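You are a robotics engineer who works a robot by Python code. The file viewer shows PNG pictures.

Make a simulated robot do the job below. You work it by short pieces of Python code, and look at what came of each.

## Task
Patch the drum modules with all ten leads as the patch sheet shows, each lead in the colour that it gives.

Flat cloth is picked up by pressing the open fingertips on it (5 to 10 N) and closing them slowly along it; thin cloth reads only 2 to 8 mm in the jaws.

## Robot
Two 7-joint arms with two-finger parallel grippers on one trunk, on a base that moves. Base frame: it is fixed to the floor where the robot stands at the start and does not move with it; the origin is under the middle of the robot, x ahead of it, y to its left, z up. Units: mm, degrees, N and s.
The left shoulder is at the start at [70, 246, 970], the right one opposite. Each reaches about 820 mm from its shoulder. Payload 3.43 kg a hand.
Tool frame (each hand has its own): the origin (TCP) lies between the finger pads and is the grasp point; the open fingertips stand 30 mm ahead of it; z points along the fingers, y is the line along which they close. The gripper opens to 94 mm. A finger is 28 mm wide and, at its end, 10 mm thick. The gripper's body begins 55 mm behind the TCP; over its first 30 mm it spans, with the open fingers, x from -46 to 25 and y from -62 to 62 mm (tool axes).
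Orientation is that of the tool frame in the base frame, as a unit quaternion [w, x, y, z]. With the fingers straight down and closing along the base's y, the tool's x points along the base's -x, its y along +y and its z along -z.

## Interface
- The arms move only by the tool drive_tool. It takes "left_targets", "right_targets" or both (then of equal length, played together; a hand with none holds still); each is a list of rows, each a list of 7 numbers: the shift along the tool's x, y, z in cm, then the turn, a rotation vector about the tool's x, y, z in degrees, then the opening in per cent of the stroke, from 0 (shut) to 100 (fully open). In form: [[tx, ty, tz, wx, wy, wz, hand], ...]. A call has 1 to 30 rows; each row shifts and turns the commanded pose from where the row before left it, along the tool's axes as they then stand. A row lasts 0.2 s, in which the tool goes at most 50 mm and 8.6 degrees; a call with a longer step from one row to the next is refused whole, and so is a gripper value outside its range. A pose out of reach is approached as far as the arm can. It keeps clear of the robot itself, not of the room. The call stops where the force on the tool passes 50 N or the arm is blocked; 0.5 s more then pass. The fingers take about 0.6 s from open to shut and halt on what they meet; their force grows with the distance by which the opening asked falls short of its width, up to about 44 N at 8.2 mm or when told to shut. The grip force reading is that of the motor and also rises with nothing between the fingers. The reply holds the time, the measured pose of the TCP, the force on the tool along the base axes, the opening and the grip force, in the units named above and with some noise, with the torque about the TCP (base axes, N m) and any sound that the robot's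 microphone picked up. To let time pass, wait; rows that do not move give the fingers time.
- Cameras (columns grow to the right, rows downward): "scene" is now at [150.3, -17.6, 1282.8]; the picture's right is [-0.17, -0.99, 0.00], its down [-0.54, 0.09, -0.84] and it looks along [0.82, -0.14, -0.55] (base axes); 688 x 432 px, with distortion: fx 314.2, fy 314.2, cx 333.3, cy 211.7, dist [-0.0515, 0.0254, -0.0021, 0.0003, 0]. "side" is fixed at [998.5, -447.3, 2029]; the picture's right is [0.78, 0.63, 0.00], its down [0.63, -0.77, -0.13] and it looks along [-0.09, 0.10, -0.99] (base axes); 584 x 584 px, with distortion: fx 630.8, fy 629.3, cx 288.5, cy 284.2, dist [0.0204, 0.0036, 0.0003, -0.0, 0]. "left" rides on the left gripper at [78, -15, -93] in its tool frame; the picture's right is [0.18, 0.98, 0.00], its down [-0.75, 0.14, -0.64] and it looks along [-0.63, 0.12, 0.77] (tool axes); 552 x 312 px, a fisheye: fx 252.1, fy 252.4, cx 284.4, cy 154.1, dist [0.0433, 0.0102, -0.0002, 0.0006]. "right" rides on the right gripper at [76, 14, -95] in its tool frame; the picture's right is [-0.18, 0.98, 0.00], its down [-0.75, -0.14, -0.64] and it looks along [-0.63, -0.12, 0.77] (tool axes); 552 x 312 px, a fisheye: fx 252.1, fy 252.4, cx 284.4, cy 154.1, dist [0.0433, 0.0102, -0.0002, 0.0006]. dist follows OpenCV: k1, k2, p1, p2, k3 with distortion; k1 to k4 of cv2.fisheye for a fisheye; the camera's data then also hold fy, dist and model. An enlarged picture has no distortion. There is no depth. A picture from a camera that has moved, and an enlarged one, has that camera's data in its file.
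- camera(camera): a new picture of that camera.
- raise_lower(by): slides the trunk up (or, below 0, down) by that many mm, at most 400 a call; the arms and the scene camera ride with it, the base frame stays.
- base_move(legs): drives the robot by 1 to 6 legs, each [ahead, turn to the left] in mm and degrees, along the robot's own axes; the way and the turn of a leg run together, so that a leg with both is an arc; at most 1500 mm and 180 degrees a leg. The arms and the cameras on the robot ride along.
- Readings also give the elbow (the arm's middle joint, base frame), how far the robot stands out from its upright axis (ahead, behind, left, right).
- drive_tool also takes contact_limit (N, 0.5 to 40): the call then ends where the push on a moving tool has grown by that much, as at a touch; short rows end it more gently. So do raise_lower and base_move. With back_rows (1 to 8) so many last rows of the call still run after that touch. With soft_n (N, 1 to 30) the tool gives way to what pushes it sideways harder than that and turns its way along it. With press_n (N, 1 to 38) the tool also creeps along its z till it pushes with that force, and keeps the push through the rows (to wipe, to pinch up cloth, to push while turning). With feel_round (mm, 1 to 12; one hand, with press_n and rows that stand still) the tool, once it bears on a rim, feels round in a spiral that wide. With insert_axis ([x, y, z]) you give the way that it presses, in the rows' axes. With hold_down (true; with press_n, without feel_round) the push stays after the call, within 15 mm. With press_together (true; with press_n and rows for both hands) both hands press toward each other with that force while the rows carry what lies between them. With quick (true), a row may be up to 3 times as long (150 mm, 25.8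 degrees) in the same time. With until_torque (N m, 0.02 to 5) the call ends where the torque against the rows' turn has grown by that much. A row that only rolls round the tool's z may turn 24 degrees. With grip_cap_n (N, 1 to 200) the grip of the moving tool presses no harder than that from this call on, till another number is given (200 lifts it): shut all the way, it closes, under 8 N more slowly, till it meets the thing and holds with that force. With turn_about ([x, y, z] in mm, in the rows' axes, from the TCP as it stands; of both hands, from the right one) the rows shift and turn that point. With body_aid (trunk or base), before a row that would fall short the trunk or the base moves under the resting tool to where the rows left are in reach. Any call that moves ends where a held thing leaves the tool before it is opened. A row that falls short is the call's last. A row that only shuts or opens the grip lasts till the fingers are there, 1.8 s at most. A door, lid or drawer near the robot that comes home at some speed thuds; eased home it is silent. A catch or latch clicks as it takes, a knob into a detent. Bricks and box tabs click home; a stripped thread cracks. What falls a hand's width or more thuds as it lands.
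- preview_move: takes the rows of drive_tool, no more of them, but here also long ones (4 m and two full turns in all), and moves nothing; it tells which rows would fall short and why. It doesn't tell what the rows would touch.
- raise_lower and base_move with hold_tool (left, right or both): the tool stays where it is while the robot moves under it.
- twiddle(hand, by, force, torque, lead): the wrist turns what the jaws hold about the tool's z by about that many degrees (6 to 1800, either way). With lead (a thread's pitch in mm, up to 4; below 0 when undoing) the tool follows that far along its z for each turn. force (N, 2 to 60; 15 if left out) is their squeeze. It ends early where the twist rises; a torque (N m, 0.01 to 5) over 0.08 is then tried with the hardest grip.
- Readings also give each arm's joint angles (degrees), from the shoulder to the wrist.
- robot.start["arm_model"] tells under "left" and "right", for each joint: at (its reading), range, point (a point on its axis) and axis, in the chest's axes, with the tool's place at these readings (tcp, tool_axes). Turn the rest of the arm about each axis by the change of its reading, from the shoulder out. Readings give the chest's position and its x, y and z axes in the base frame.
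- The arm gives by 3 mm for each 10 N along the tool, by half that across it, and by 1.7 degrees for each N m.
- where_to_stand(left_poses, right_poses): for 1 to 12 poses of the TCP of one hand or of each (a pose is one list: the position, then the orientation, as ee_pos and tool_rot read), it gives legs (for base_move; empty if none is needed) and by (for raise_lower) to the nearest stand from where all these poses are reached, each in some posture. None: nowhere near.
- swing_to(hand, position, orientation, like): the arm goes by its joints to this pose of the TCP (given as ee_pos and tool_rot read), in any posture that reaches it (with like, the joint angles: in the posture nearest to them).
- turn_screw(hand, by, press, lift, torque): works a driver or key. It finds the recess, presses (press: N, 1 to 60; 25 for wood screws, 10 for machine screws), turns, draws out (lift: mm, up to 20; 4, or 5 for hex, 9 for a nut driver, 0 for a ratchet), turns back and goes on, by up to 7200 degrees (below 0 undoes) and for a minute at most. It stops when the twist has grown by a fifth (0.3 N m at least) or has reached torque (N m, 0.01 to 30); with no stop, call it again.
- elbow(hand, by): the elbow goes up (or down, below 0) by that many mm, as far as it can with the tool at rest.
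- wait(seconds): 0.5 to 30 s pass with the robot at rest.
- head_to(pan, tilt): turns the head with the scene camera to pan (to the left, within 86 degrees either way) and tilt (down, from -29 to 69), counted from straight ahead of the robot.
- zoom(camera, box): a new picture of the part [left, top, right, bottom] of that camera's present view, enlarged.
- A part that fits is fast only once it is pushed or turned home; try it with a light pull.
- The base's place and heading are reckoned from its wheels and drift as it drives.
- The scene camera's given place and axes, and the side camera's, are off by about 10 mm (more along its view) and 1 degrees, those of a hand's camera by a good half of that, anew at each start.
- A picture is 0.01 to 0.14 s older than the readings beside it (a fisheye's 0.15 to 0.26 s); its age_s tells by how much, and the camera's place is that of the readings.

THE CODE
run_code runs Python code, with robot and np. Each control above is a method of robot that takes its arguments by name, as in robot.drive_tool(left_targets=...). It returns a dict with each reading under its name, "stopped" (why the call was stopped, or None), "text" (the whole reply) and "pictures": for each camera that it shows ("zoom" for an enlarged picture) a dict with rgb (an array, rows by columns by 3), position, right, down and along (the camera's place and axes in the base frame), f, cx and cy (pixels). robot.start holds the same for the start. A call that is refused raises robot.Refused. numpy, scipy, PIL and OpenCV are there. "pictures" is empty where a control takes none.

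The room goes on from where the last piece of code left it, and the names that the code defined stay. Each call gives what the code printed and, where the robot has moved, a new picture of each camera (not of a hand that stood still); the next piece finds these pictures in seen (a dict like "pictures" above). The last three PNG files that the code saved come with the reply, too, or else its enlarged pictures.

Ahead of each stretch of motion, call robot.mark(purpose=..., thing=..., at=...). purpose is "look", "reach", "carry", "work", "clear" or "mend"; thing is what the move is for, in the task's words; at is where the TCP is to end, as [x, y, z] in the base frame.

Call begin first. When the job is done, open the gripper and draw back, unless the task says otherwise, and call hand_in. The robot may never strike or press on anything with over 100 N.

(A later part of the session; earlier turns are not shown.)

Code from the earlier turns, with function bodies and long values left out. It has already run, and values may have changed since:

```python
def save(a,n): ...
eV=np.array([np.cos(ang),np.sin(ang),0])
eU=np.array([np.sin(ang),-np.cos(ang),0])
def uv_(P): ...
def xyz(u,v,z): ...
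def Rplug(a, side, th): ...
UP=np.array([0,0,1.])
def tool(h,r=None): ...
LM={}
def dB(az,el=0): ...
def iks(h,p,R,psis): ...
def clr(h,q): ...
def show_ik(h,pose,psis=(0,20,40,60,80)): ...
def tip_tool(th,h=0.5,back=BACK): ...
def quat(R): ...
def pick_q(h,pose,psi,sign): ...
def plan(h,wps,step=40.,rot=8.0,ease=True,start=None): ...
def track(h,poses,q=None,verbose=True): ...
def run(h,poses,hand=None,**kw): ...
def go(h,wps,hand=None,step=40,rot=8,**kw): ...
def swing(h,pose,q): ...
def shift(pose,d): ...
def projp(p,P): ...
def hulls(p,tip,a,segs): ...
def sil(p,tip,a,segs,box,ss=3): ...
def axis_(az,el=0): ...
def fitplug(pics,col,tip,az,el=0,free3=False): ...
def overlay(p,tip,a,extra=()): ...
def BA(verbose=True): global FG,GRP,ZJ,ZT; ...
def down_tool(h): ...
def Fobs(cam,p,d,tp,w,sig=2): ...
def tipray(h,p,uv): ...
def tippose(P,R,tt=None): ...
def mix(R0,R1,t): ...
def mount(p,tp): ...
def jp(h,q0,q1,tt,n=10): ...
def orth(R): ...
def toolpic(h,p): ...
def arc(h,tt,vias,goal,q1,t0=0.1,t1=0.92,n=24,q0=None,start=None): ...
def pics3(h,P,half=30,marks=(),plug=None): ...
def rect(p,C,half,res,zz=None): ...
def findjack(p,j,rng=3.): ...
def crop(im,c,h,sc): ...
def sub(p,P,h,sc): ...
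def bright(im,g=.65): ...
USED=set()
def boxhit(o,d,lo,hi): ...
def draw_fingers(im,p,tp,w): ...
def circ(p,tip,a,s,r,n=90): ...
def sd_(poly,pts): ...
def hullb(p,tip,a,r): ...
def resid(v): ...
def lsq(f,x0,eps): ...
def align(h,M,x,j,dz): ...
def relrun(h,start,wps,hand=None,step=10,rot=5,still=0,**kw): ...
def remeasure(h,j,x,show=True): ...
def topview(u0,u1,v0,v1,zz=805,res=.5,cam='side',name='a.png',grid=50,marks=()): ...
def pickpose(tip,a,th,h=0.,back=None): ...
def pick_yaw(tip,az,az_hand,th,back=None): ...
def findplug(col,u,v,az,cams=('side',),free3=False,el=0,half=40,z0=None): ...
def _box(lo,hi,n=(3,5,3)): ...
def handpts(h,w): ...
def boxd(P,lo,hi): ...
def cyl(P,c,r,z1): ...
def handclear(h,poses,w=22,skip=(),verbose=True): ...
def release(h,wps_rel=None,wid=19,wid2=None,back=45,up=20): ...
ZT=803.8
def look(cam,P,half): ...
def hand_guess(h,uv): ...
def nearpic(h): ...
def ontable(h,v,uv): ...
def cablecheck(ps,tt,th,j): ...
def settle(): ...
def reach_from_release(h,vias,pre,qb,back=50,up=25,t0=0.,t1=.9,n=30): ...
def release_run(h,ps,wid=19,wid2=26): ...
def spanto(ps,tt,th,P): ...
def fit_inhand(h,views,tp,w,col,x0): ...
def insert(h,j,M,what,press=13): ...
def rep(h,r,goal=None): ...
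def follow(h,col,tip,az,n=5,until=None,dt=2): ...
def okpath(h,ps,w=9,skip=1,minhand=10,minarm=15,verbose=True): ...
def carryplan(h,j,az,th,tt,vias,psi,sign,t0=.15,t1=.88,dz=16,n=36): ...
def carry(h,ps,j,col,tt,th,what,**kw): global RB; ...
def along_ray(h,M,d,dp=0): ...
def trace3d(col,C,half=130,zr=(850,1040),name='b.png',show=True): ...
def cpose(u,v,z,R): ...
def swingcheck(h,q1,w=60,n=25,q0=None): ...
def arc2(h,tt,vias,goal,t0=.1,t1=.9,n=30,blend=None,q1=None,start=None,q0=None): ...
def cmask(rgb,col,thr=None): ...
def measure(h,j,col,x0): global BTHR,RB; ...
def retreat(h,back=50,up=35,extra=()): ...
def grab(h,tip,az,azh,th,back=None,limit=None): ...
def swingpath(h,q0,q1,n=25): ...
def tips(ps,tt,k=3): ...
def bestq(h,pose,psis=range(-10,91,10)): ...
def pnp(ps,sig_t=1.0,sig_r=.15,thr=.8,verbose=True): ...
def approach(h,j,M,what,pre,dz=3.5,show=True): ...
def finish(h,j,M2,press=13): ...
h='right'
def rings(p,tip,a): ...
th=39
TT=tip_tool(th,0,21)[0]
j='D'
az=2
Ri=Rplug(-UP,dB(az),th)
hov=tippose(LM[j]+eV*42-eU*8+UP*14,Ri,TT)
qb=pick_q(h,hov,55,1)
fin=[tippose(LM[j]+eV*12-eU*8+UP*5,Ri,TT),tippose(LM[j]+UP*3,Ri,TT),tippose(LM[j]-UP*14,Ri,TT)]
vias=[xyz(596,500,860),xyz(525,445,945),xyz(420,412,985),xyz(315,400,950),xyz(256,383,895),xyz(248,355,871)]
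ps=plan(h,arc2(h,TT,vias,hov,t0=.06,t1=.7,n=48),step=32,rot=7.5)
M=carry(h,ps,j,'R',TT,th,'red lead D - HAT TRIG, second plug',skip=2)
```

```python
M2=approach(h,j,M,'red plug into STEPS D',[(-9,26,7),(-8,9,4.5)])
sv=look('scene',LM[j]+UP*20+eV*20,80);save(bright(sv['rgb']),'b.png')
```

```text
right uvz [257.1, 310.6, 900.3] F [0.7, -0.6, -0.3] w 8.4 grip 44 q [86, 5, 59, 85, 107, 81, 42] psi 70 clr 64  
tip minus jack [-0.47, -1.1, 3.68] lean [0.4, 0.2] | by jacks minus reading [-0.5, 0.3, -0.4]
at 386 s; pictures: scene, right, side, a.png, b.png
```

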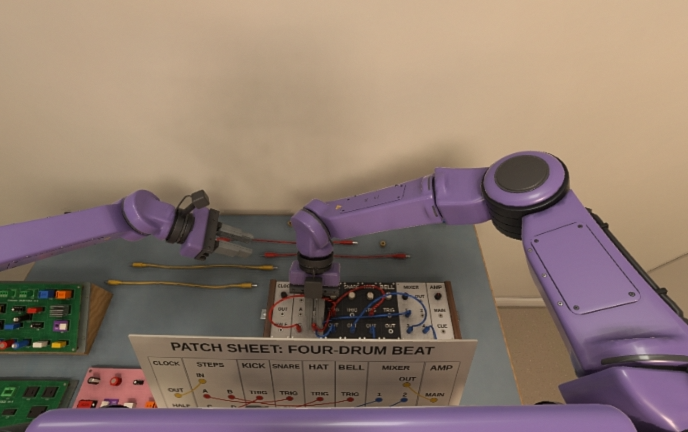

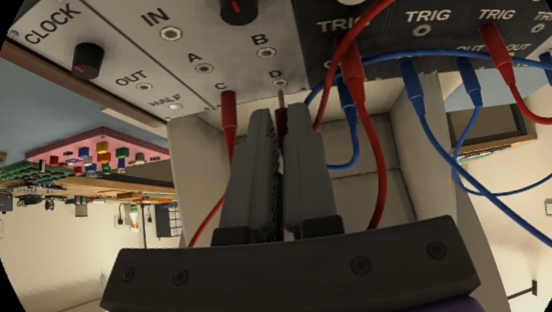

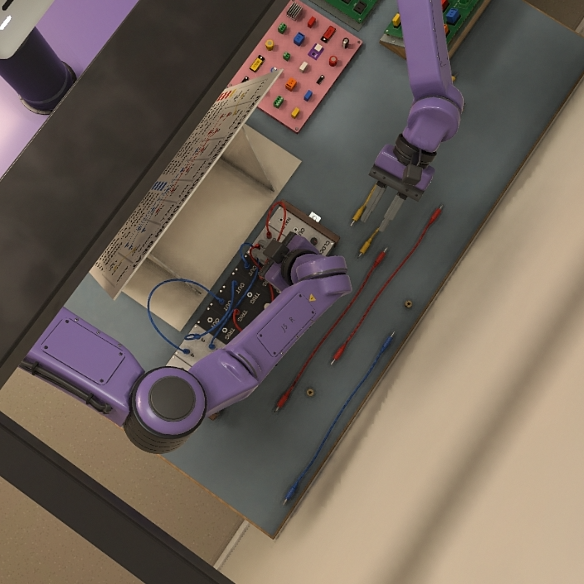

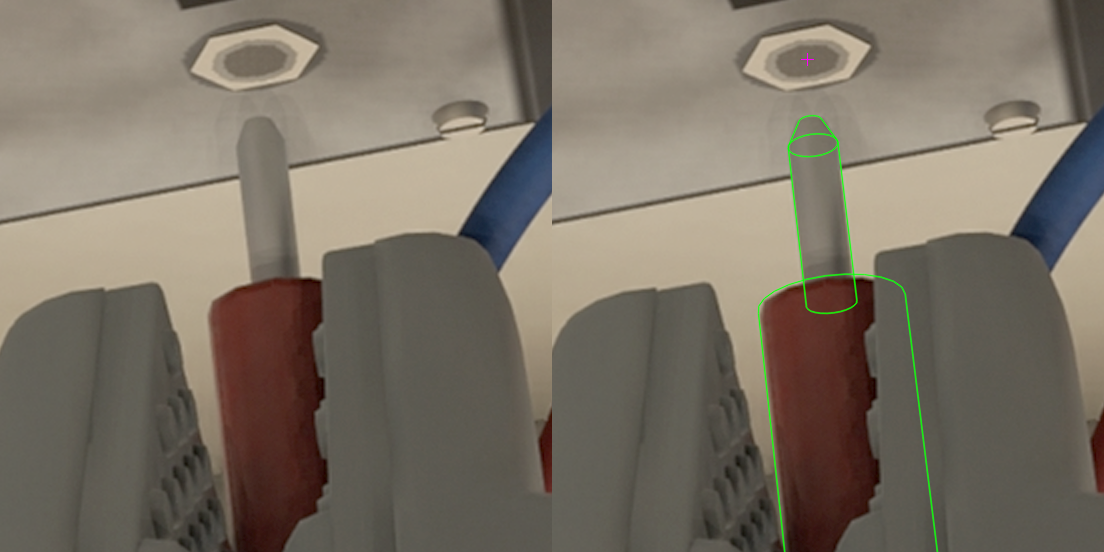

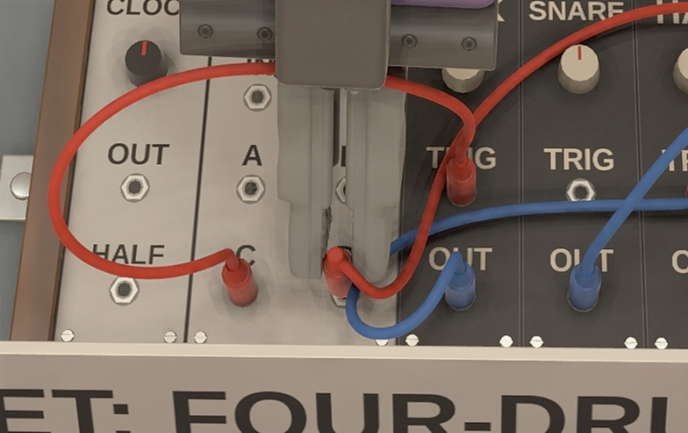

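```python
M2=finish(h,j,M2);print(USED)
sv=look('scene',LM[j]+UP*20+eV*20,80);save(bright(sv['rgb']),'b.png')
```

```text
right uvz [259.0, 311.7, 896.1] F [-0.3, -0.3, 0.5] w 8.4 grip 44 q [85, 6, 59, 85, 107, 81, 42] psi 70 clr 63  
right uvz [257.8, 311.5, 880.7] F [-0.4, -0.3, 1.1] w 8.4 grip 44 q [82, 4, 58, 80, 107, 82, 38] psi 71 clr 55 ['the right tool went since the first touch: [1.2, 0.4, -6.7]', 'heard: snap', 'stopped in row 3 (right hand): it sank and bears again, or is held from two sides; the commanded pose is now t'] STOPPED
392.3
tip minus jack [-0.09, -1.05, -14.57] lean [-0.2, -2.0] | by jacks minus reading [-0.2, 1.3, -0.1]
{'M3', 'M4', 'SO', 'KO', 'D', 'M1', 'HO', 'C', 'HT', 'KT'}
at 392 s; pictures: scene, right, side, a.png, b.png
```

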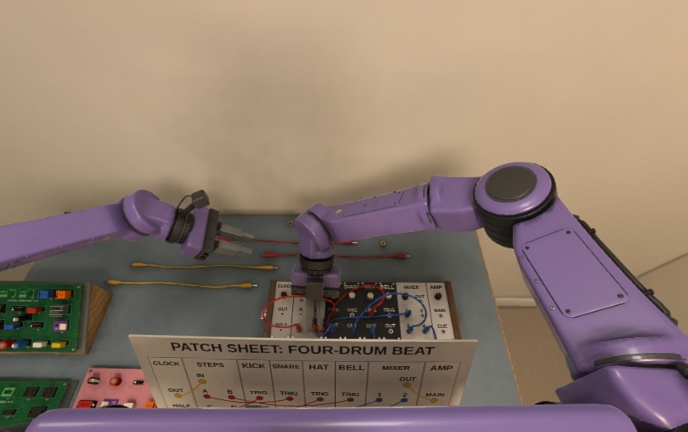

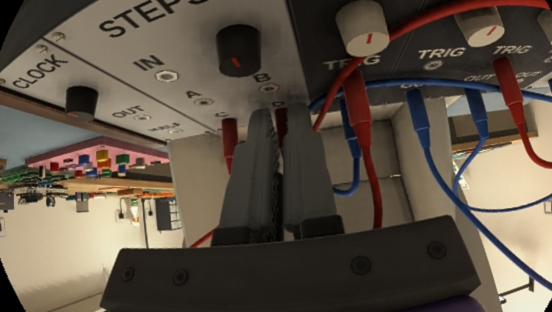

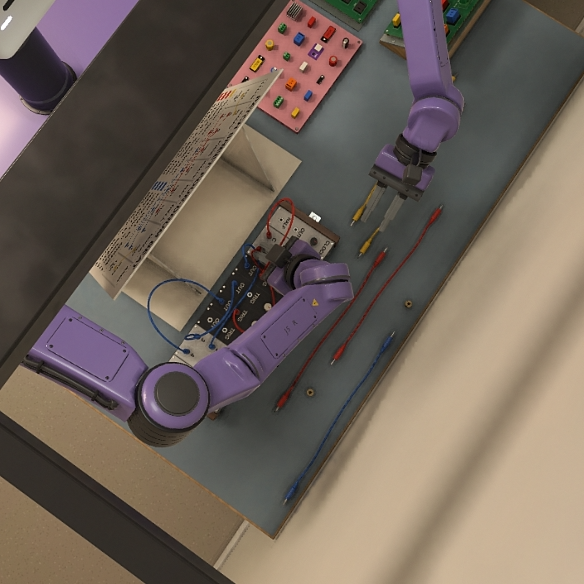

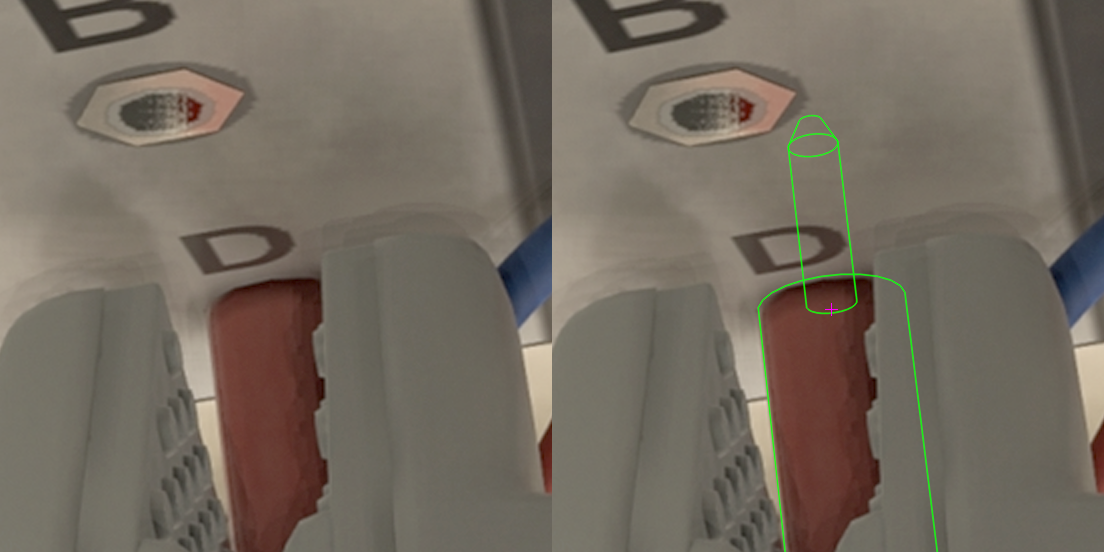

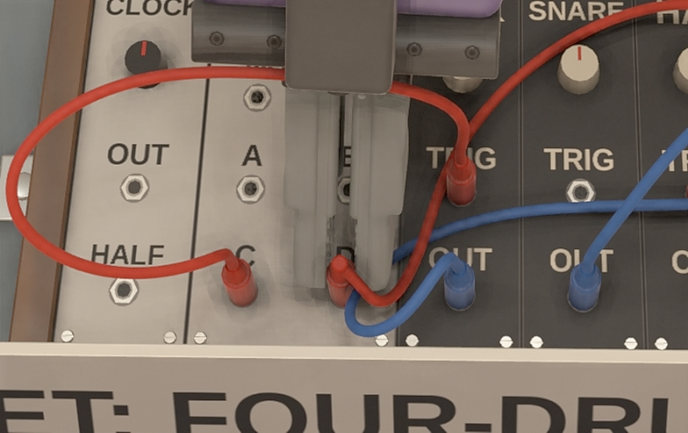

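```python
tipA,azA,_=findplug('B',230,590,-90,cams=('side',))
for azh in(-50,-55,-60,-65):
    for th_ in(32,36,40):
        pk=pick_yaw(tipA,azA,azh,th_,18);print(azh,th_,handclear(h,[pk],24,verbose=False));
        for ps_,q in iks(h,*pk,[70,80,90,100]):
            if q[0]>0 and q[5]>0: print('      ',ps_,q.round().astype(int).tolist(),round(clr(h,q)))
```

```text
plug B tip [230.7, 589.6, 803.8] az -90.6 el 0.0 misfit 0.072
-50 32 [(5, 'fing', 'wall', 0), (18, 'body', 'table', 0), (19, 'body', 'wall', 0), (23, 'cam', 'wall', 0)]
       70 [71, 19, 58, 72, -51, 16, 132] 42
       80 [65, 22, 67, 72, -39, 12, 114] 42
       90 [58, 23, 78, 72, -17, 9, 84] 42
       100 [52, 24, 88, 72, 14, 10, 45] 42
-50 36 [(4, 'fing', 'wall', 0), (15, 'body', 'wall', 0), (15, 'cam', 'wall', 0), (24, 'body', 'table', 0)]
       70 [72, 18, 58, 72, -29, 13, 114] 40
       80 [66, 21, 68, 72, -8, 11, 85] 40
       90 [60, 23, 78, 72, 15, 12, 53] 40
       100 [53, 24, 88, 72, 30, 15, 27] 40
-50 40 [(3, 'fing', 'wall', 0), (8, 'cam', 'wall', 0), (11, 'body', 'wall', 0)]
       70 [74, 17, 58, 72, 0, 11, 87] 37
       80 [68, 20, 68, 72, 20, 13, 57] 37
       90 [61, 22, 78, 72, 32, 16, 34] 37
       100 [55, 23, 88, 72, 38, 20, 18] 37
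-55 32 [(5, 'fing', 'wall', 0), (12, 'body', 'wall', 0), (18, 'body', 'table', 0), (19, 'cam', 'wall', 0)]
       70 [70, 19, 59, 69, -76, 12, 156] 38
       80 [64, 22, 69, 69, -71, 6, 145] 38
       90 [58, 23, 79, 69, 15, 2, 52] 38
       100 [52, 24, 90, 69, 69, 7, -13] 38
-55 36 [(4, 'fing', 'wall', 0), (9, 'body', 'wall', 0), (12, 'cam', 'wall', 0), (24, 'body', 'table', 0)]
       70 [72, 18, 59, 70, -53, 7, 137] 35
       80 [66, 21, 69, 70, 6, 4, 70] 35
       90 [60, 23, 79, 70, 54, 7, 13] 35
       100 [53, 23, 89, 70, 61, 13, -7] 35
-55 40 [(3, 'fing', 'wall', 0), (5, 'body', 'wall', 0), (5, 'cam', 'wall', 0)]
       70 [73, 18, 59, 70, 10, 4, 76] 32
       80 [67, 20, 69, 70, 51, 8, 25] 32
       90 [61, 22, 79, 70, 59, 13, 6] 32
       100 [55, 23, 89, 70, 59, 19, -6] 32
-60 32 [(5, 'body', 'wall', 0), (5, 'fing', 'wall', 0), (15, 'cam', 'wall', 0), (18, 'body', 'table', 0)]
       70 [70, 19, 60, 66, -119, 11, -164] 32
       80 [64, 21, 70, 66, -153, 7, -136] 32
       90 [58, 23, 80, 66, 147, 7, -85] 32
       100 [52, 23, 91, 66, 112, 11, -61] 32
-60 36 [(3, 'body', 'wall', 0), (4, 'fing', 'wall', 0), (9, 'cam', 'wall', 0), (24, 'body', 'table', 0)]
       70 [71, 18, 60, 67, -133, 6, -146] 30
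       80 [66, 21, 70, 67, 147, 5, -74] 30
       90 [60, 22, 80, 67, 106, 9, -44] 30
       100 [53, 23, 91, 67, 91, 15, -40] 30
-60 40 [(0, 'body', 'wall', 0), (3, 'cam', 'wall', 0), (4, 'fing', 'wall', 0)]
       70 [73, 17, 60, 67, 149, 3, -66] 27
       80 [67, 20, 70, 67, 103, 8, -31] 27
       90 [61, 22, 80, 67, 89, 14, -28] 27
       100 [55, 22, 90, 67, 79, 20, -30] 27
-65 32 [(-1, 'body', 'wall', 0), (5, 'fing', 'wall', 0), (11, 'cam', 'wall', 0), (18, 'body', 'table', 0)]
       70 [69, 18, 61, 63, -152, 16, -137] 26
       90 [58, 22, 81, 63, 149, 15, -94] 26
       100 [52, 22, 92, 63, 125, 19, -80] 26
-65 36 [(-3, 'body', 'wall', 0), (5, 'fing', 'wall', 0), (6, 'cam', 'wall', 0), (24, 'body', 'table', 0)]
       80 [65, 20, 71, 63, 155, 12, -89] 24
       90 [59, 22, 81, 63, 127, 16, -71] 24
       100 [53, 22, 91, 63, 107, 21, -63] 24
-65 40 [(-6, 'body', 'wall', 0), (1, 'cam', 'wall', 0), (4, 'fing', 'wall', 0), (28, 'wrist', 'wall', 0)]
       70 [72, 17, 61, 64, 162, 11, -86] 22
       80 [67, 19, 71, 64, 130, 14, -64] 22
       90 [61, 21, 81, 64, 109, 19, -54] 22
       100 [55, 21, 91, 64, 94, 24, -51] 22
at 392 s; pictures: a.png
```

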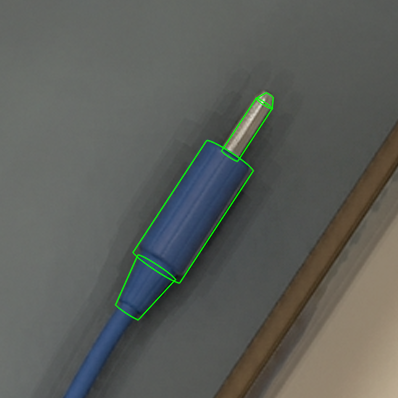

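```python
th=31;azh=-54;BK=17
pk=pick_yaw(tipA,azA,azh,th,BK);handclear(h,[pk],23.5);show_ik(h,pk,(30,40,50,60))
p,R=tool(h)
psr=plan(h,[(p-R[:,2]*25+eV*4,R),(p-R[:,2]*52+eV*35,R),(p-R[:,2]*60+eV*70+UP*10,R)],step=32);qr=track(h,psr,verbose=False);handclear(h,psr,18,skip=('D',));print(qr.round())
for psi,d in((50,-eV*45+UP*60+eU*10),(55,-eV*30+UP*45+eU*10),(45,-eV*45+UP*60+eU*10)):
    via=shift(pk,d);q2=pick_q(h,via,psi,-1);print(q2.round());swingcheck(h,q2,24,q0=qr);track(h,plan(h,[shift(pk,UP*20-eV*3),pk],start=via,step=20),q=q2)
```

```text
hand clearance (mm, part, thing, row): [(5, 'fing', 'wall', 0), (14, 'body', 'wall', 0), (16, 'body', 'table', 0), (21, 'cam', 'wall', 0)]
  psi 30 [86, 1, 23, 70, 130, -36, 10] clear 39
  psi 30 [86, 1, 23, 70, -68, 36, 171] clear 39
  psi 40 [83, 6, 31, 70, 125, -31, 3] clear 39
  psi 40 [83, 6, 31, 70, -71, 31, 168] clear 39
  psi 50 [79, 11, 40, 70, 120, -25, -4] clear 39
  psi 50 [79, 11, 40, 70, -72, 25, 163] clear 39
  psi 60 [75, 15, 49, 70, 116, -19, -12] clear 39
  psi 60 [75, 15, 49, 70, -74, 19, 159] clear 39
rows 5 worst clearance 40 max joint step 7
hand clearance (mm, part, thing, row): [(10, 'fing', 'KT', 0), (12, 'fing', 'C', 0), (12, 'fing', 'case', 0), (14, 'fing', 'KO', 0), (21, 'fing', 'knob', 1), (21, 'wrist', 'wall', 4)]
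[ 86.  -1.  59.  58. 107. 104.  17.]
[ 92.  18.  38.  93. 143. -30. -24.]
swing: arm clr 40 hand [(10, 'cam', 'wall', 9), (21, 'wrist', 'wall', 0), (28, 'fing', 'case', 5)] tcp [[260, 421, 936], [259, 442, 898], [255, 463, 872], [252, 485, 858], [255, 505, 857], [265, 522, 868], [287, 535, 888]]
   ([285, 542, 885], 50, [91, 18, 38, 91, 141, -29, -22], 2, 77)
   ([281, 555, 877], 52, [88, 17, 40, 86, 137, -26, -21], 5, 64)
   ([279, 567, 866], 53, [85, 16, 42, 81, 132, -24, -18], 5, 52)
   ([277, 575, 852], 55, [82, 15, 44, 76, 126, -22, -14], 6, 44)
   ([277, 579, 836], 55, [79, 14, 44, 72, 121, -22, -9], 5, 40)
   ([277, 580, 828], 55, [78, 13, 44, 70, 118, -23, -7], 2, 39)
   ([277, 580, 828], 55, [78, 13, 44, 70, 118, -23, -7], 2, 39)
rows 6 worst clearance 39 max joint step 6
[ 86.  20.  43.  87. 137. -25. -25.]
swing: arm clr 40 hand [(3, 'cam', 'wall', 10), (21, 'wrist', 'wall', 0), (29, 'fing', 'case', 5)] tcp [[260, 421, 936], [261, 444, 896], [258, 468, 867], [255, 492, 851], [257, 515, 848], [267, 535, 856], [287, 550, 873]]
   ([283, 558, 869], 55, [85, 19, 43, 84, 134, -24, -23], 3, 61)
   ([278, 572, 856], 57, [82, 17, 45, 78, 128, -21, -18], 7, 47)
   ([277, 579, 838], 58, [78, 15, 47, 72, 120, -20, -13], 8, 40)
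   ([277, 580, 828], 58, [76, 14, 47, 70, 117, -21, -10], 3, 39)
   ([277, 580, 828], 58, [76, 14, 47, 70, 117, -21, -10], 3, 39)
rows 4 worst clearance 39 max joint step 8
[ 94.  15.  34.  93. 142. -33. -18.]
swing: arm clr 40 hand [(10, 'cam', 'wall', 9), (21, 'wrist', 'wall', 0), (28, 'fing', 'case', 5)] tcp [[260, 421, 936], [259, 443, 897], [255, 465, 870], [253, 487, 856], [255, 507, 855], [266, 523, 867], [287, 535, 888]]
   ([285, 542, 885], 45, [93, 15, 34, 91, 141, -32, -16], 2, 77)
   ([281, 555, 877], 45, [91, 13, 35, 86, 137, -30, -13], 5, 64)
   ([279, 567, 866], 45, [89, 12, 35, 81, 132, -29, -9], 5, 52)
   ([277, 575, 852], 45, [86, 10, 36, 76, 128, -28, -5], 5, 44)
   ([277, 579, 836], 45, [83, 9, 36, 72, 124, -28, -2], 4, 40)
   ([277, 580, 828], 45, [81, 9, 36, 70, 123, -28, 0], 2, 39)
   ([277, 580, 828], 45, [81, 9, 36, 70, 123, -28, 0], 2, 39)
rows 6 worst clearance 39 max joint step 5
at 392 s; pictures: none, as the robot has not moved
```

```python
psr=plan(h,[(p-R[:,2]*25+eV*4,R),(p-R[:,2]*52+eV*35,R),(p-R[:,2]*60+eV*62+UP*25,R)],step=32);qr=track(h,psr,verbose=False);handclear(h,psr,18,skip=('D',))
for psi,d in((50,-eV*65+UP*80+eU*15),(55,-eV*70+UP*75+eU*25)):
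    via=shift(pk,d);q2=pick_q(h,via,psi,-1);print(q2.round());swingcheck(h,q2,24,q0=qr);track(h,plan(h,[shift(pk,UP*20-eV*3),pk],start=via,step=30),q=q2)
```

```text
rows 5 worst clearance 48 max joint step 6
hand clearance (mm, part, thing, row): [(10, 'fing', 'KT', 0), (12, 'fing', 'C', 0), (12, 'fing', 'case', 0), (14, 'fing', 'KO', 0), (20, 'fing', 'knob', 1), (29, 'wrist', 'wall', 4)]
[ 96.  21.  37. 101. 148. -32. -28.]
swing: arm clr 48 hand [(24, 'cam', 'wall', 8), (29, 'fing', 'case', 7), (29, 'wrist', 'wall', 0)] tcp [[260, 413, 951], [257, 430, 915], [252, 448, 890], [249, 466, 878], [252, 484, 878], [266, 501, 889], [292, 515, 908]]
   ([289, 527, 903], 50, [95, 20, 38, 97, 146, -31, -26], 4, 92)
   ([283, 550, 888], 52, [90, 18, 40, 89, 140, -27, -23], 8, 69)
   ([278, 568, 868], 53, [85, 16, 42, 81, 132, -24, -18], 8, 51)
   ([277, 578, 842], 55, [80, 14, 44, 73, 122, -22, -11], 9, 41)
   ([277, 580, 828], 55, [78, 13, 44, 70, 118, -23, -7], 4, 39)
   ([277, 580, 828], 55, [78, 13, 44, 70, 118, -23, -7], 4, 39)
rows 5 worst clearance 39 max joint step 9
[ 93.  25.  40. 101. 148. -30. -34.]
swing: arm clr 48 hand [(25, 'cam', 'wall', 8), (26, 'fing', 'case', 7), (29, 'wrist', 'wall', 0)] tcp [[260, 413, 951], [260, 429, 914], [256, 446, 890], [254, 463, 877], [259, 480, 876], [275, 497, 886], [302, 510, 903]]
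   ([297, 522, 899], 55, [92, 24, 41, 98, 146, -29, -33], 4, 97)
   ([287, 546, 887], 57, [88, 22, 44, 90, 141, -24, -30], 8, 73)
   ([279, 567, 868], 60, [82, 20, 48, 82, 133, -20, -26], 9, 53)
   ([277, 578, 842], 63, [76, 18, 51, 73, 121, -18, -19], 12, 41)
   ([277, 580, 828], 64, [73, 17, 53, 70, 115, -17, -15], 6, 39)
   ([277, 580, 828], 64, [73, 17, 53, 70, 115, -17, -15], 6, 39)
rows 5 worst clearance 39 max joint step 12
at 392 s; pictures: none, as the robot has not moved
```

```python
via=shift(pk,-eV*65+UP*82+eU*15);q2=pick_q(h,via,48,-1)
robot.mark(purpose='clear',thing='red plug in STEPS D',at=psr[-1][0].round().tolist())
r=release_run(h,psr,wid=17,wid2=24)
if not r['stopped']:
    robot.mark(purpose='reach',thing='blue lead BELL OUT - MIXER 2, first plug',at=pk[0].round().tolist())
    r=swing(h,via,q2)
    ps=plan(h,[shift(pk,UP*20-eV*7)],step=28)
    if okpath(h,ps,23,minhand=8):
        r=run(h,ps,hand=25);settle()
        tipB,azB,_=findplug('B',*uv_(tipA)[:2],azA,cams=(h,))
```

```text
right uvz [259.7, 412.2, 951.2] F [0.1, -0.3, -0.1] w 22.4 grip 0 q [89, 0, 60, 62, 108, 102, 20] psi 64 clr 47 err [-0.2, -0.4, 0.0] 0.3deg  
right uvz [292.0, 515.5, 916.0] F [0.4, 0.7, -0.2] w 22.4 grip 0 q [99, 19, 35, 102, 149, -34, -26] psi 47 clr 101 err [0.1, 1.0, 6.0] 0.2deg  
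OK rows 5 arm clr 47 limit margin 17 (joint,row) (5, 0) step 7 end q [83, 13, 41, 76, 127, -24, -11] psi 52 hand [(13, 'fing', 'wall', 3), (21, 'body', 'wall', 3), (28, 'cam', 'wall', 3)]
right uvz [276.8, 572.0, 847.2] F [-0.3, 0.4, -0.7] w 23.6 grip 0 q [82, 14, 42, 76, 127, -24, -13] psi 52 clr 48 err [-0.1, -0.5, -0.8] 0.1deg  
plug B tip [229.8, 590.7, 803.8] az -90.1 el 0.0 misfit 0.313
at 402 s; pictures: scene, right, side, a.png
```

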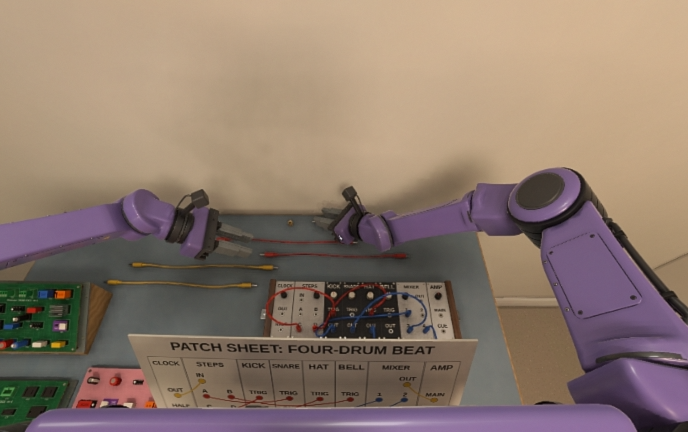

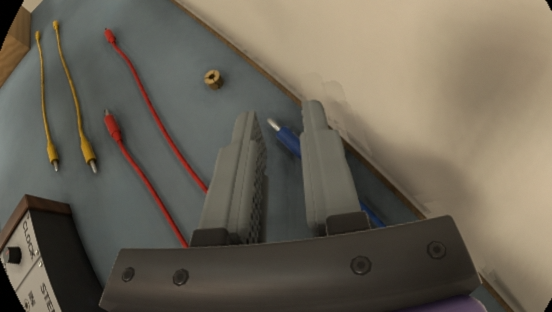

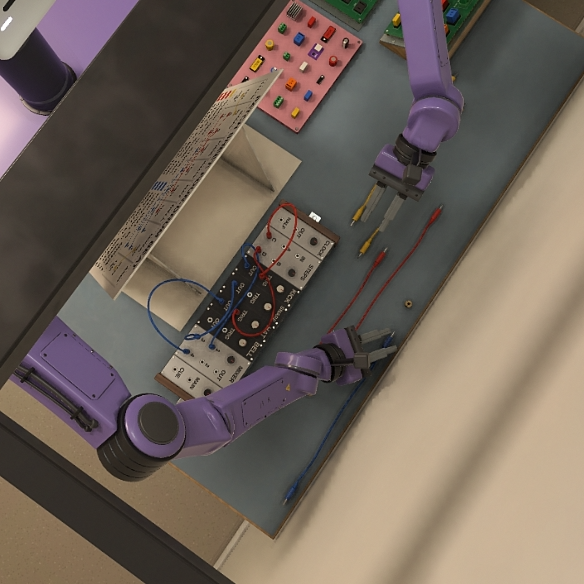

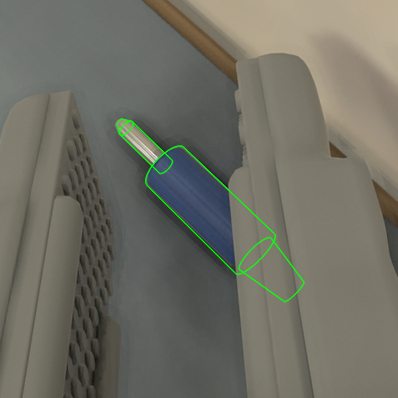

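```python
tipC=xyz(229.7,590.2,ZT)
TT=grab(h,tipC,-90.3,azh,th,back=BK,limit=5);print(TT)
```

```text
hand clearance (mm, part, thing, row): [(5, 'fing', 'wall', 0), (14, 'body', 'wall', 0), (16, 'body', 'table', 0), (21, 'cam', 'wall', 0)]
right uvz [277.3, 577.4, 830.4] F [0.2, -1.1, 0.1] w 23.6 grip 0 q [78, 13, 43, 70, 118, -23, -6] psi 54 clr 40  
right uvz [276.8, 577.9, 827.2] F [1.0, -0.9, 1.9] w 8.5 grip 43 q [78, 13, 43, 70, 118, -23, -6] psi 54 clr 38  
corner [261.9 588.7 801.4] grip 43.7
[ 6.25201683  0.         53.99699595]
at 406 s; pictures: scene, right, side, a.png
```

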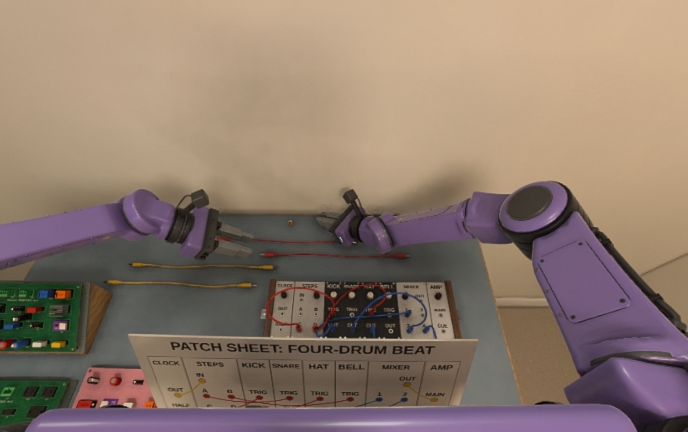

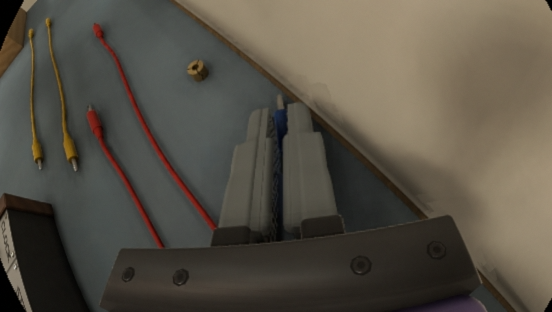

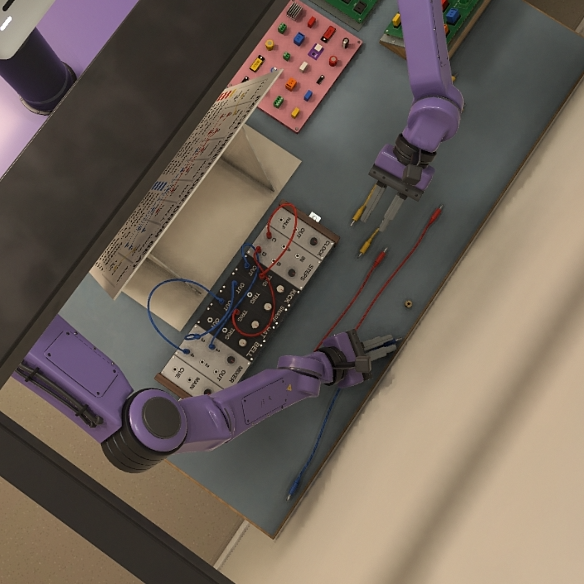

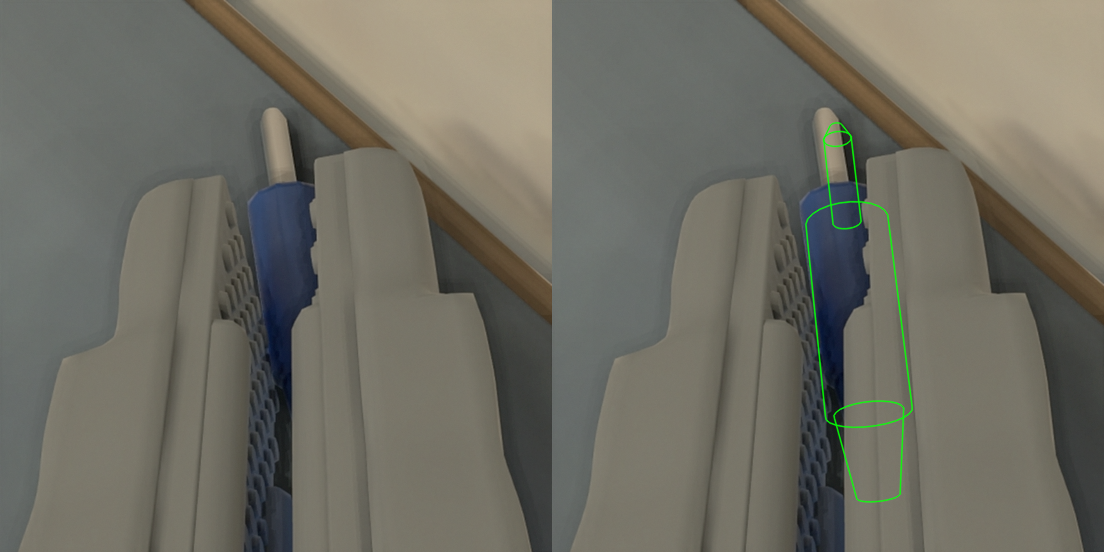

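```python
TT=tip_tool(th,0,19.5)[0]
Qr=trace3d('R',xyz(350,330,920),half=110,zr=(850,1030),name='b.png')
Qb=trace3d('B',xyz(410,310,920),half=110,zr=(850,1030),name='c.png')
```

```text
at 406 s; pictures: b.png, c.png, a.png
```

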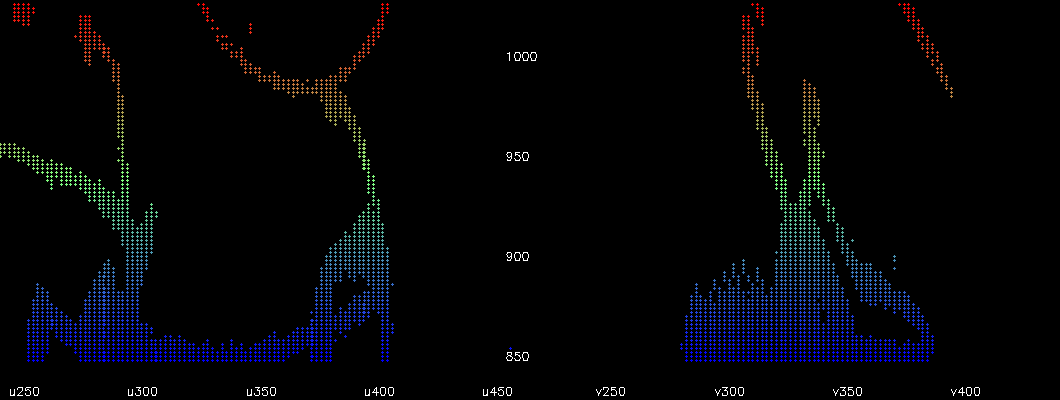

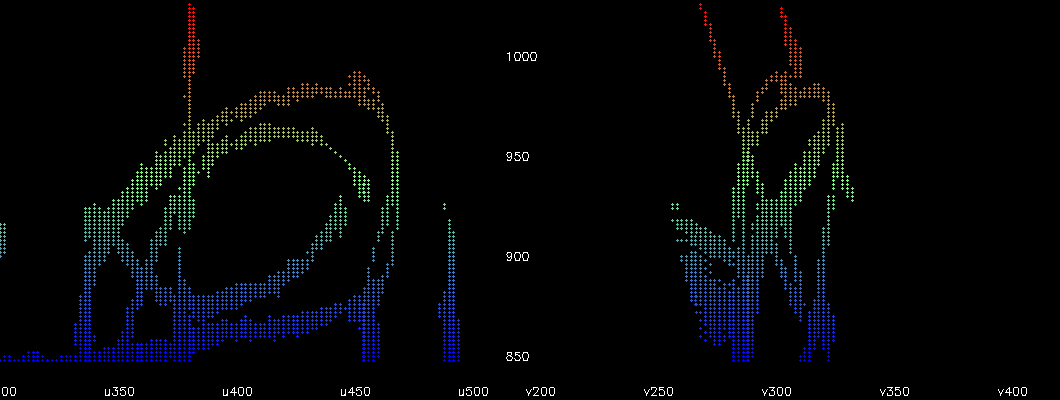

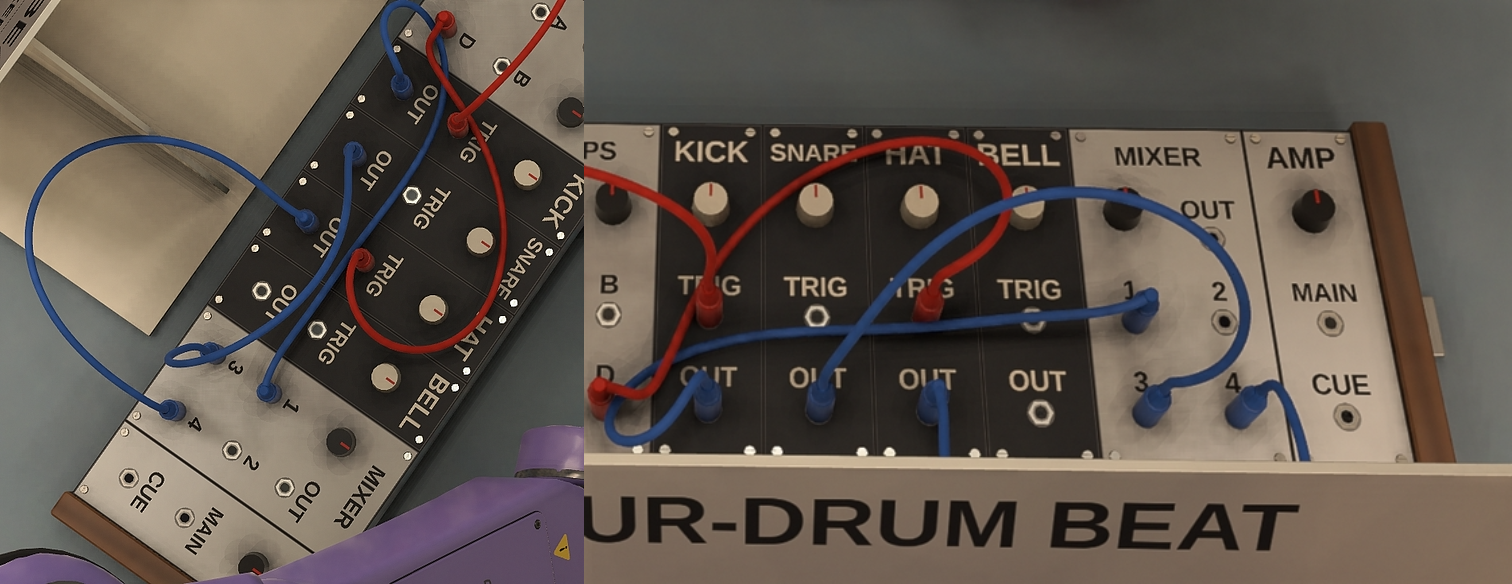

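```python
j='BO';az=6
Ri=Rplug(-UP,dB(az),th);hov=tippose(LM[j]+eV*3+UP*20,Ri,TT);show_ik(h,hov,(30,50,70))
vias=[xyz(243,596,835),xyz(305,530,895),xyz(378,440,920),xyz(412,365,908),xyz(417,315,888)]
fin=[tippose(LM[j]+UP*3,Ri,TT),tippose(LM[j]-UP*14,Ri,TT)]
for bl,t0,t1,sg in((None,.12,.8,-1),(.5,.15,.8,-1),(1,.15,.8,-1),(.5,.15,.8,1)):
    qb=pick_q(h,hov,45,sg)
    ps=plan(h,arc2(h,TT,vias,hov,t0=t0,t1=t1,n=48,blend=bl,q1=qb),step=34,rot=8);okpath(h,ps,skip=1);spanto(ps,TT,th,xyz(573,597,804));track(h,ps+fin)
handclear(h,fin,9)
```

```text
psi 30 [118, 11, 25, 112, -12, -51, -125] clear 115
  psi 30 [118, 11, 25, 112, 141, 51, 28] clear 115
  psi 50 [109, 26, 37, 112, -32, -62, -105] clear 115
  psi 50 [109, 26, 37, 112, 114, 62, 41] clear 115
  psi 70 [94, 38, 55, 112, -45, -78, -90] clear 113
  psi 70 [94, 38, 55, 112, 91, 78, 45] clear 113
NOT OK rows 18 arm clr 46 limit margin 2 (joint,row) (5, 4) step 26 end q [120, 7, 22, 112, 148, 49, 24] psi 25 hand [(21, 'fing', 'M1', 16), (22, 'fing', 'M3', 16), (25, 'fing', 'HT', 16), (27, 'fing', 'HO', 16)]
cable span [297, 290, 283, 280, 279, 280, 283, 286, 290, 294, 299, 304, 308, 314, 324, 341, 356, 362, 362]
   ([280, 573, 843], 52, [81, 14, 42, 74, 123, -24, -9], 5, 46)
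   ([319, 524, 915], 36, [108, 13, 28, 102, 157, -21, -18], 10, 91)
   ([350, 486, 951], 21, [126, 4, 21, 110, 137, -2, 23], 26, 116)
   ([379, 453, 972], 25, [129, 9, 25, 109, 143, 28, 15], 9, 121)
   ([402, 417, 973], 25, [127, 8, 25, 104, 145, 52, 14], 7, 112)
   ([418, 351, 947], 25, [122, 8, 23, 107, 147, 59, 19], 4, 117)
   ([420, 309, 901], 25, [117, 6, 22, 111, 148, 47, 25], 3, 112)
   ([420, 309, 884], 25, [114, 5, 21, 109, 148, 46, 25], 3, 108)
rows 20 worst clearance 46 max joint step 26
NOT OK rows 39 arm clr 11 limit margin 9 (joint,row) (5, 15) step 51 end q [114, 19, 31, 112, 126, 56, 36] psi 40 hand [(-3, 'wrist', 'wall', 28), (0, 'cam', 'wall', 24), (21, 'fing', 'M1', 37), (22, 'fing', 'M3', 37), (25, 'fing', 'HT', 37)]
cable span [297, 265, 247, 246, 250, 256, 264, 272, 281, 289, 295, 304, 340, 362]
   ([280, 573, 843], 52, [81, 14, 42, 74, 123, -24, -9], 5, 46)
   ([376, 483, 934], 34, [112, 26, 20, 111, 117, -31, -33], 4, 117)
   ([390, 470, 949], 27, [124, 17, 17, 119, 146, -19, -30], 6, 120)
   ([383, 481, 953], 34, [123, 17, 28, 109, 115, 19, 30], 8, 114)
   ([375, 491, 957], 40, [113, 17, 35, 90, 135, 52, 34], 5, 57)
   ([379, 484, 968], 40, [108, 17, 35, 79, 146, 72, 45], 3, 18)
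   ([418, 352, 948], 40, [116, 19, 33, 107, 127, 65, 30], 6, 117)
   ([420, 309, 884], 40, [108, 17, 30, 109, 125, 53, 37], 3, 109)
rows 41 worst clearance 11 max joint step 51
NOT OK rows 39 arm clr 22 limit margin 25 (joint,row) (2, 38) step 10 end q [121, 2, 19, 112, 2, -48, -137] psi 19 hand [(6, 'wrist', 'wall', 25), (21, 'fing', 'M1', 37), (22, 'fing', 'M3', 37), (25, 'fing', 'HT', 37), (27, 'fing', 'HO', 37)]
cable span [297, 273, 256, 246, 243, 245, 252, 261, 273, 285, 297, 312, 341, 362]
   ([280, 573, 843], 52, [81, 14, 42, 74, 123, -24, -9], 5, 46)
   ([338, 531, 903], 37, [97, 21, 27, 92, 103, -39, -17], 5, 79)
   ([372, 515, 922], 25, [102, 19, 18, 86, 82, -58, -29], 3, 77)
   ([396, 498, 940], 19, [104, 16, 14, 79, 68, -75, -49], 4, 48)
   ([409, 473, 956], 19, [108, 13, 15, 77, 51, -83, -76], 5, 23)
   ([415, 433, 962], 19, [115, 8, 16, 85, 31, -79, -108], 5, 41)
   ([418, 352, 948], 19, [124, 3, 20, 107, 6, -58, -135], 7, 117)
   ([420, 309, 884], 19, [115, 1, 18, 109, 1, -45, -139], 3, 107)
rows 41 worst clearance 22 max joint step 10
OK rows 19 arm clr 46 limit margin 13 (joint,row) (5, 5) step 23 end q [119, 9, 24, 112, 143, 50, 27] psi 28 hand [(21, 'fing', 'M1', 17), (22, 'fing', 'M3', 17), (25, 'fing', 'HT', 17), (27, 'fing', 'HO', 17)]
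cable span [297, 290, 282, 276, 275, 275, 277, 280, 283, 288, 293, 298, 303, 308, 315, 325, 342, 356, 362, 362]
   ([280, 573, 842], 52, [81, 14, 42, 74, 123, -24, -9], 5, 46)
   ([322, 525, 911], 42, [104, 19, 32, 100, 146, -21, -16], 8, 89)
   ([355, 489, 947], 31, [121, 15, 25, 109, 132, -2, 14], 23, 113)
   ([381, 458, 969], 36, [125, 20, 29, 110, 133, 27, 13], 8, 121)
   ([401, 427, 974], 33, [125, 16, 28, 105, 139, 49, 14], 7, 112)
   ([416, 379, 959], 28, [121, 10, 26, 102, 142, 64, 18], 4, 112)
   ([420, 312, 918], 28, [119, 9, 24, 112, 143, 50, 27], 3, 115)
   ([420, 309, 884], 28, [113, 8, 23, 109, 143, 47, 28], 3, 108)
rows 21 worst clearance 46 max joint step 23
hand clearance (mm, part, thing, row): [(3, 'fing', 'case', 1), (10, 'fing', 'M1', 1), (15, 'fing', 'M3', 1), (20, 'fing', 'HO', 1), (20, 'fing', 'HT', 1)]
at 406 s; pictures: none, as the robot has not moved
```

```python
p0,R0=tool(h)
for P1 in(xyz(268,560,870),xyz(290,535,895)):
  pose1=tippose(P1,R0,TT);ps1=plan(h,[shift((p0,R0),UP*22-eV*8+eU*5),pose1],step=34);okpath(h,ps1,skip=0);q1=track(h,ps1,verbose=False)
  for P2,w2,psi in((xyz(405,385,925),1.,45),(xyz(395,410,935),.9,45)):
    pose2=tippose(P2,mix(R0,Ri,w2),TT);q2=pick_q(h,pose2,psi,1);print(q1.round(),q2.round())
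    sp=swingpath(h,q1,q2);swingcheck(h,q2,9,q0=q1);print(tips(sp,TT));spanto(sp,TT,th,xyz(573,597,804))
```

```text
OK rows 4 arm clr 46 limit margin 26 (joint,row) (5, 3) step 9 end q [93, 22, 37, 96, 138, -30, -21] psi 49 hand [(18, 'fing', 'wall', 0), (20, 'body', 'wall', 0), (27, 'cam', 'wall', 0), (29, 'body', 'table', 0)]
rows 4 worst clearance 46 max joint step 9
[ 93.  22.  37.  96. 138. -30. -21.] [113.  20.  39.  95. 122.  79.  24.]
swing: arm clr 79 hand [] tcp [[310, 530, 892], [314, 516, 885], [326, 497, 884], [343, 476, 893], [364, 453, 911], [386, 430, 939], [407, 407, 977]]
[[268, 560, 870], [272, 545, 856], [281, 527, 846], [296, 505, 842], [314, 482, 844], [336, 458, 854], [359, 433, 870], [383, 409, 894], [405, 385, 925]]
cable span [281, 281, 280, 279, 278, 277, 277, 278, 281, 287, 295, 306, 319, 319]
[ 93.  22.  37.  96. 138. -30. -21.] [117.  21.  40.  98. 121.  72.  24.]
swing: arm clr 86 hand [(27, 'cam', 'wall', 15)] tcp [[310, 530, 892], [312, 519, 892], [321, 503, 897], [335, 485, 909], [355, 466, 928], [377, 445, 955], [399, 425, 990]]
[[268, 560, 870], [270, 548, 862], [277, 532, 858], [288, 514, 858], [305, 495, 862], [325, 474, 871], [347, 453, 887], [371, 432, 908], [395, 410, 935]]
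cable span [281, 283, 283, 283, 283, 282, 282, 283, 285, 290, 296, 305, 317, 317]
OK rows 5 arm clr 46 limit margin 23 (joint,row) (5, 4) step 10 end q [100, 26, 32, 106, 141, -34, -22] psi 46 hand [(18, 'fing', 'wall', 0), (21, 'body', 'wall', 0), (27, 'cam', 'wall', 0)]
rows 5 worst clearance 46 max joint step 10
[100.  26.  32. 106. 141. -34. -22.] [113.  20.  39.  95. 122.  79.  24.]
swing: arm clr 79 hand [] tcp [[332, 505, 917], [333, 494, 904], [340, 479, 899], [354, 461, 903], [372, 443, 917], [391, 425, 942], [407, 407, 977]]
[[290, 535, 895], [291, 522, 877], [298, 506, 864], [309, 488, 856], [325, 467, 855], [344, 447, 861], [365, 426, 875], [386, 405, 896], [405, 385, 925]]
cable span [275, 276, 276, 277, 277, 277, 278, 280, 284, 289, 297, 307, 319, 319]
[100.  26.  32. 106. 141. -34. -22.] [117.  21.  40.  98. 121.  72.  24.]
swing: arm clr 86 hand [] tcp [[332, 505, 917], [330, 496, 911], [335, 484, 911], [346, 470, 919], [362, 456, 934], [381, 440, 957], [399, 425, 990]]
[[290, 535, 895], [289, 524, 883], [293, 511, 875], [302, 496, 871], [316, 479, 872], [333, 462, 878], [353, 445, 891], [374, 427, 910], [395, 410, 935]]
cable span [275, 278, 280, 281, 282, 283, 284, 285, 288, 292, 298, 306, 317, 317]
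at 406 s; pictures: none, as the robot has not moved
```

```python
pose1=tippose(xyz(280,552,882),R0,TT);ps1=plan(h,[shift((p0,R0),UP*22-eV*8+eU*5),pose1],step=32)
pose2=tippose(xyz(403,405,935),mix(R0,Ri,.9),TT);q2=pick_q(h,pose2,45,1)
if okpath(h,ps1,skip=0):
    robot.mark(purpose='carry',thing='blue lead BELL OUT - MIXER 2, first plug',at=(hov[0]-UP*34).round().tolist())
    r=run(h,ps1);swingcheck(h,q2,9)
    if not r['stopped']:
        r=swing(h,pose2,q2)
        ps=plan(h,arc2(h,TT,[xyz(414,358,905),xyz(417,313,886)],hov,t0=0,t1=.6,n=16),step=28)
        M=carry(h,ps,j,'B',TT,th,'blue lead BELL OUT - MIXER 2, first plug',skip=0)
```

```text
OK rows 5 arm clr 45 limit margin 25 (joint,row) (5, 4) step 8 end q [96, 25, 36, 100, 139, -30, -23] psi 49 hand [(17, 'fing', 'wall', 0), (20, 'body', 'wall', 0), (26, 'cam', 'wall', 0), (28, 'body', 'table', 0)]
right uvz [321.9, 522.6, 905.0] F [0.8, -0.2, -0.3] w 8.5 grip 44 q [96, 25, 36, 100, 139, -30, -23] psi 49 clr 97 err [-0.3, 1.0, 0.7] 0.4deg  
swing: arm clr 91 hand [] tcp [[324, 522, 905], [324, 510, 903], [331, 494, 906], [345, 477, 915], [364, 458, 932], [385, 439, 957], [407, 420, 989]]
right uvz [406.3, 420.7, 991.4] F [0.2, 0.0, -0.1] w 8.4 grip 44 q [118, 23, 40, 100, 119, 72, 25] psi 46 clr 92 err [-1.1, 1.0, 1.9] 0.2deg  
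OK rows 6 arm clr 97 limit margin 32 (joint,row) (4, 5) step 5 end q [111, 23, 35, 112, 119, 60, 40] psi 46 hand [(21, 'fing', 'M1', 5), (22, 'fing', 'M3', 5), (25, 'fing', 'HT', 5), (27, 'fing', 'HO', 5)]
right uvz [421.4, 310.8, 918.5] F [0.2, -0.1, -0.6] w 8.4 grip 44 q [110, 24, 35, 113, 117, 60, 40] psi 48 clr 115 err [1.1, -1.2, 0.7] 0.4deg  
pnp ['M2', 'MOUT', 'ST', 'BT'] [-0.54, 0.75, -1.24, 0.05, -0.13, -0.04] rms 0.63
pnp ['M2', 'MOUT', 'MAIN', 'CUE', 'BO', 'ST'] [0.34, -0.17, -0.04, -0.0, -0.0, 0.01] rms 0.4
in hand: tip [6.7, -0.6, 58.2] pitch 29.2 yaw -0.7 score 42.0 free 7.0
tip minus jack (u,v,z) [0.54, 1.72, 19.12] lean u,v deg [-1.3, -1.6] | tool by jacks minus reading [0.7, 2.5, -0.6]
at 416 s; pictures: scene, right, side, a.png
```

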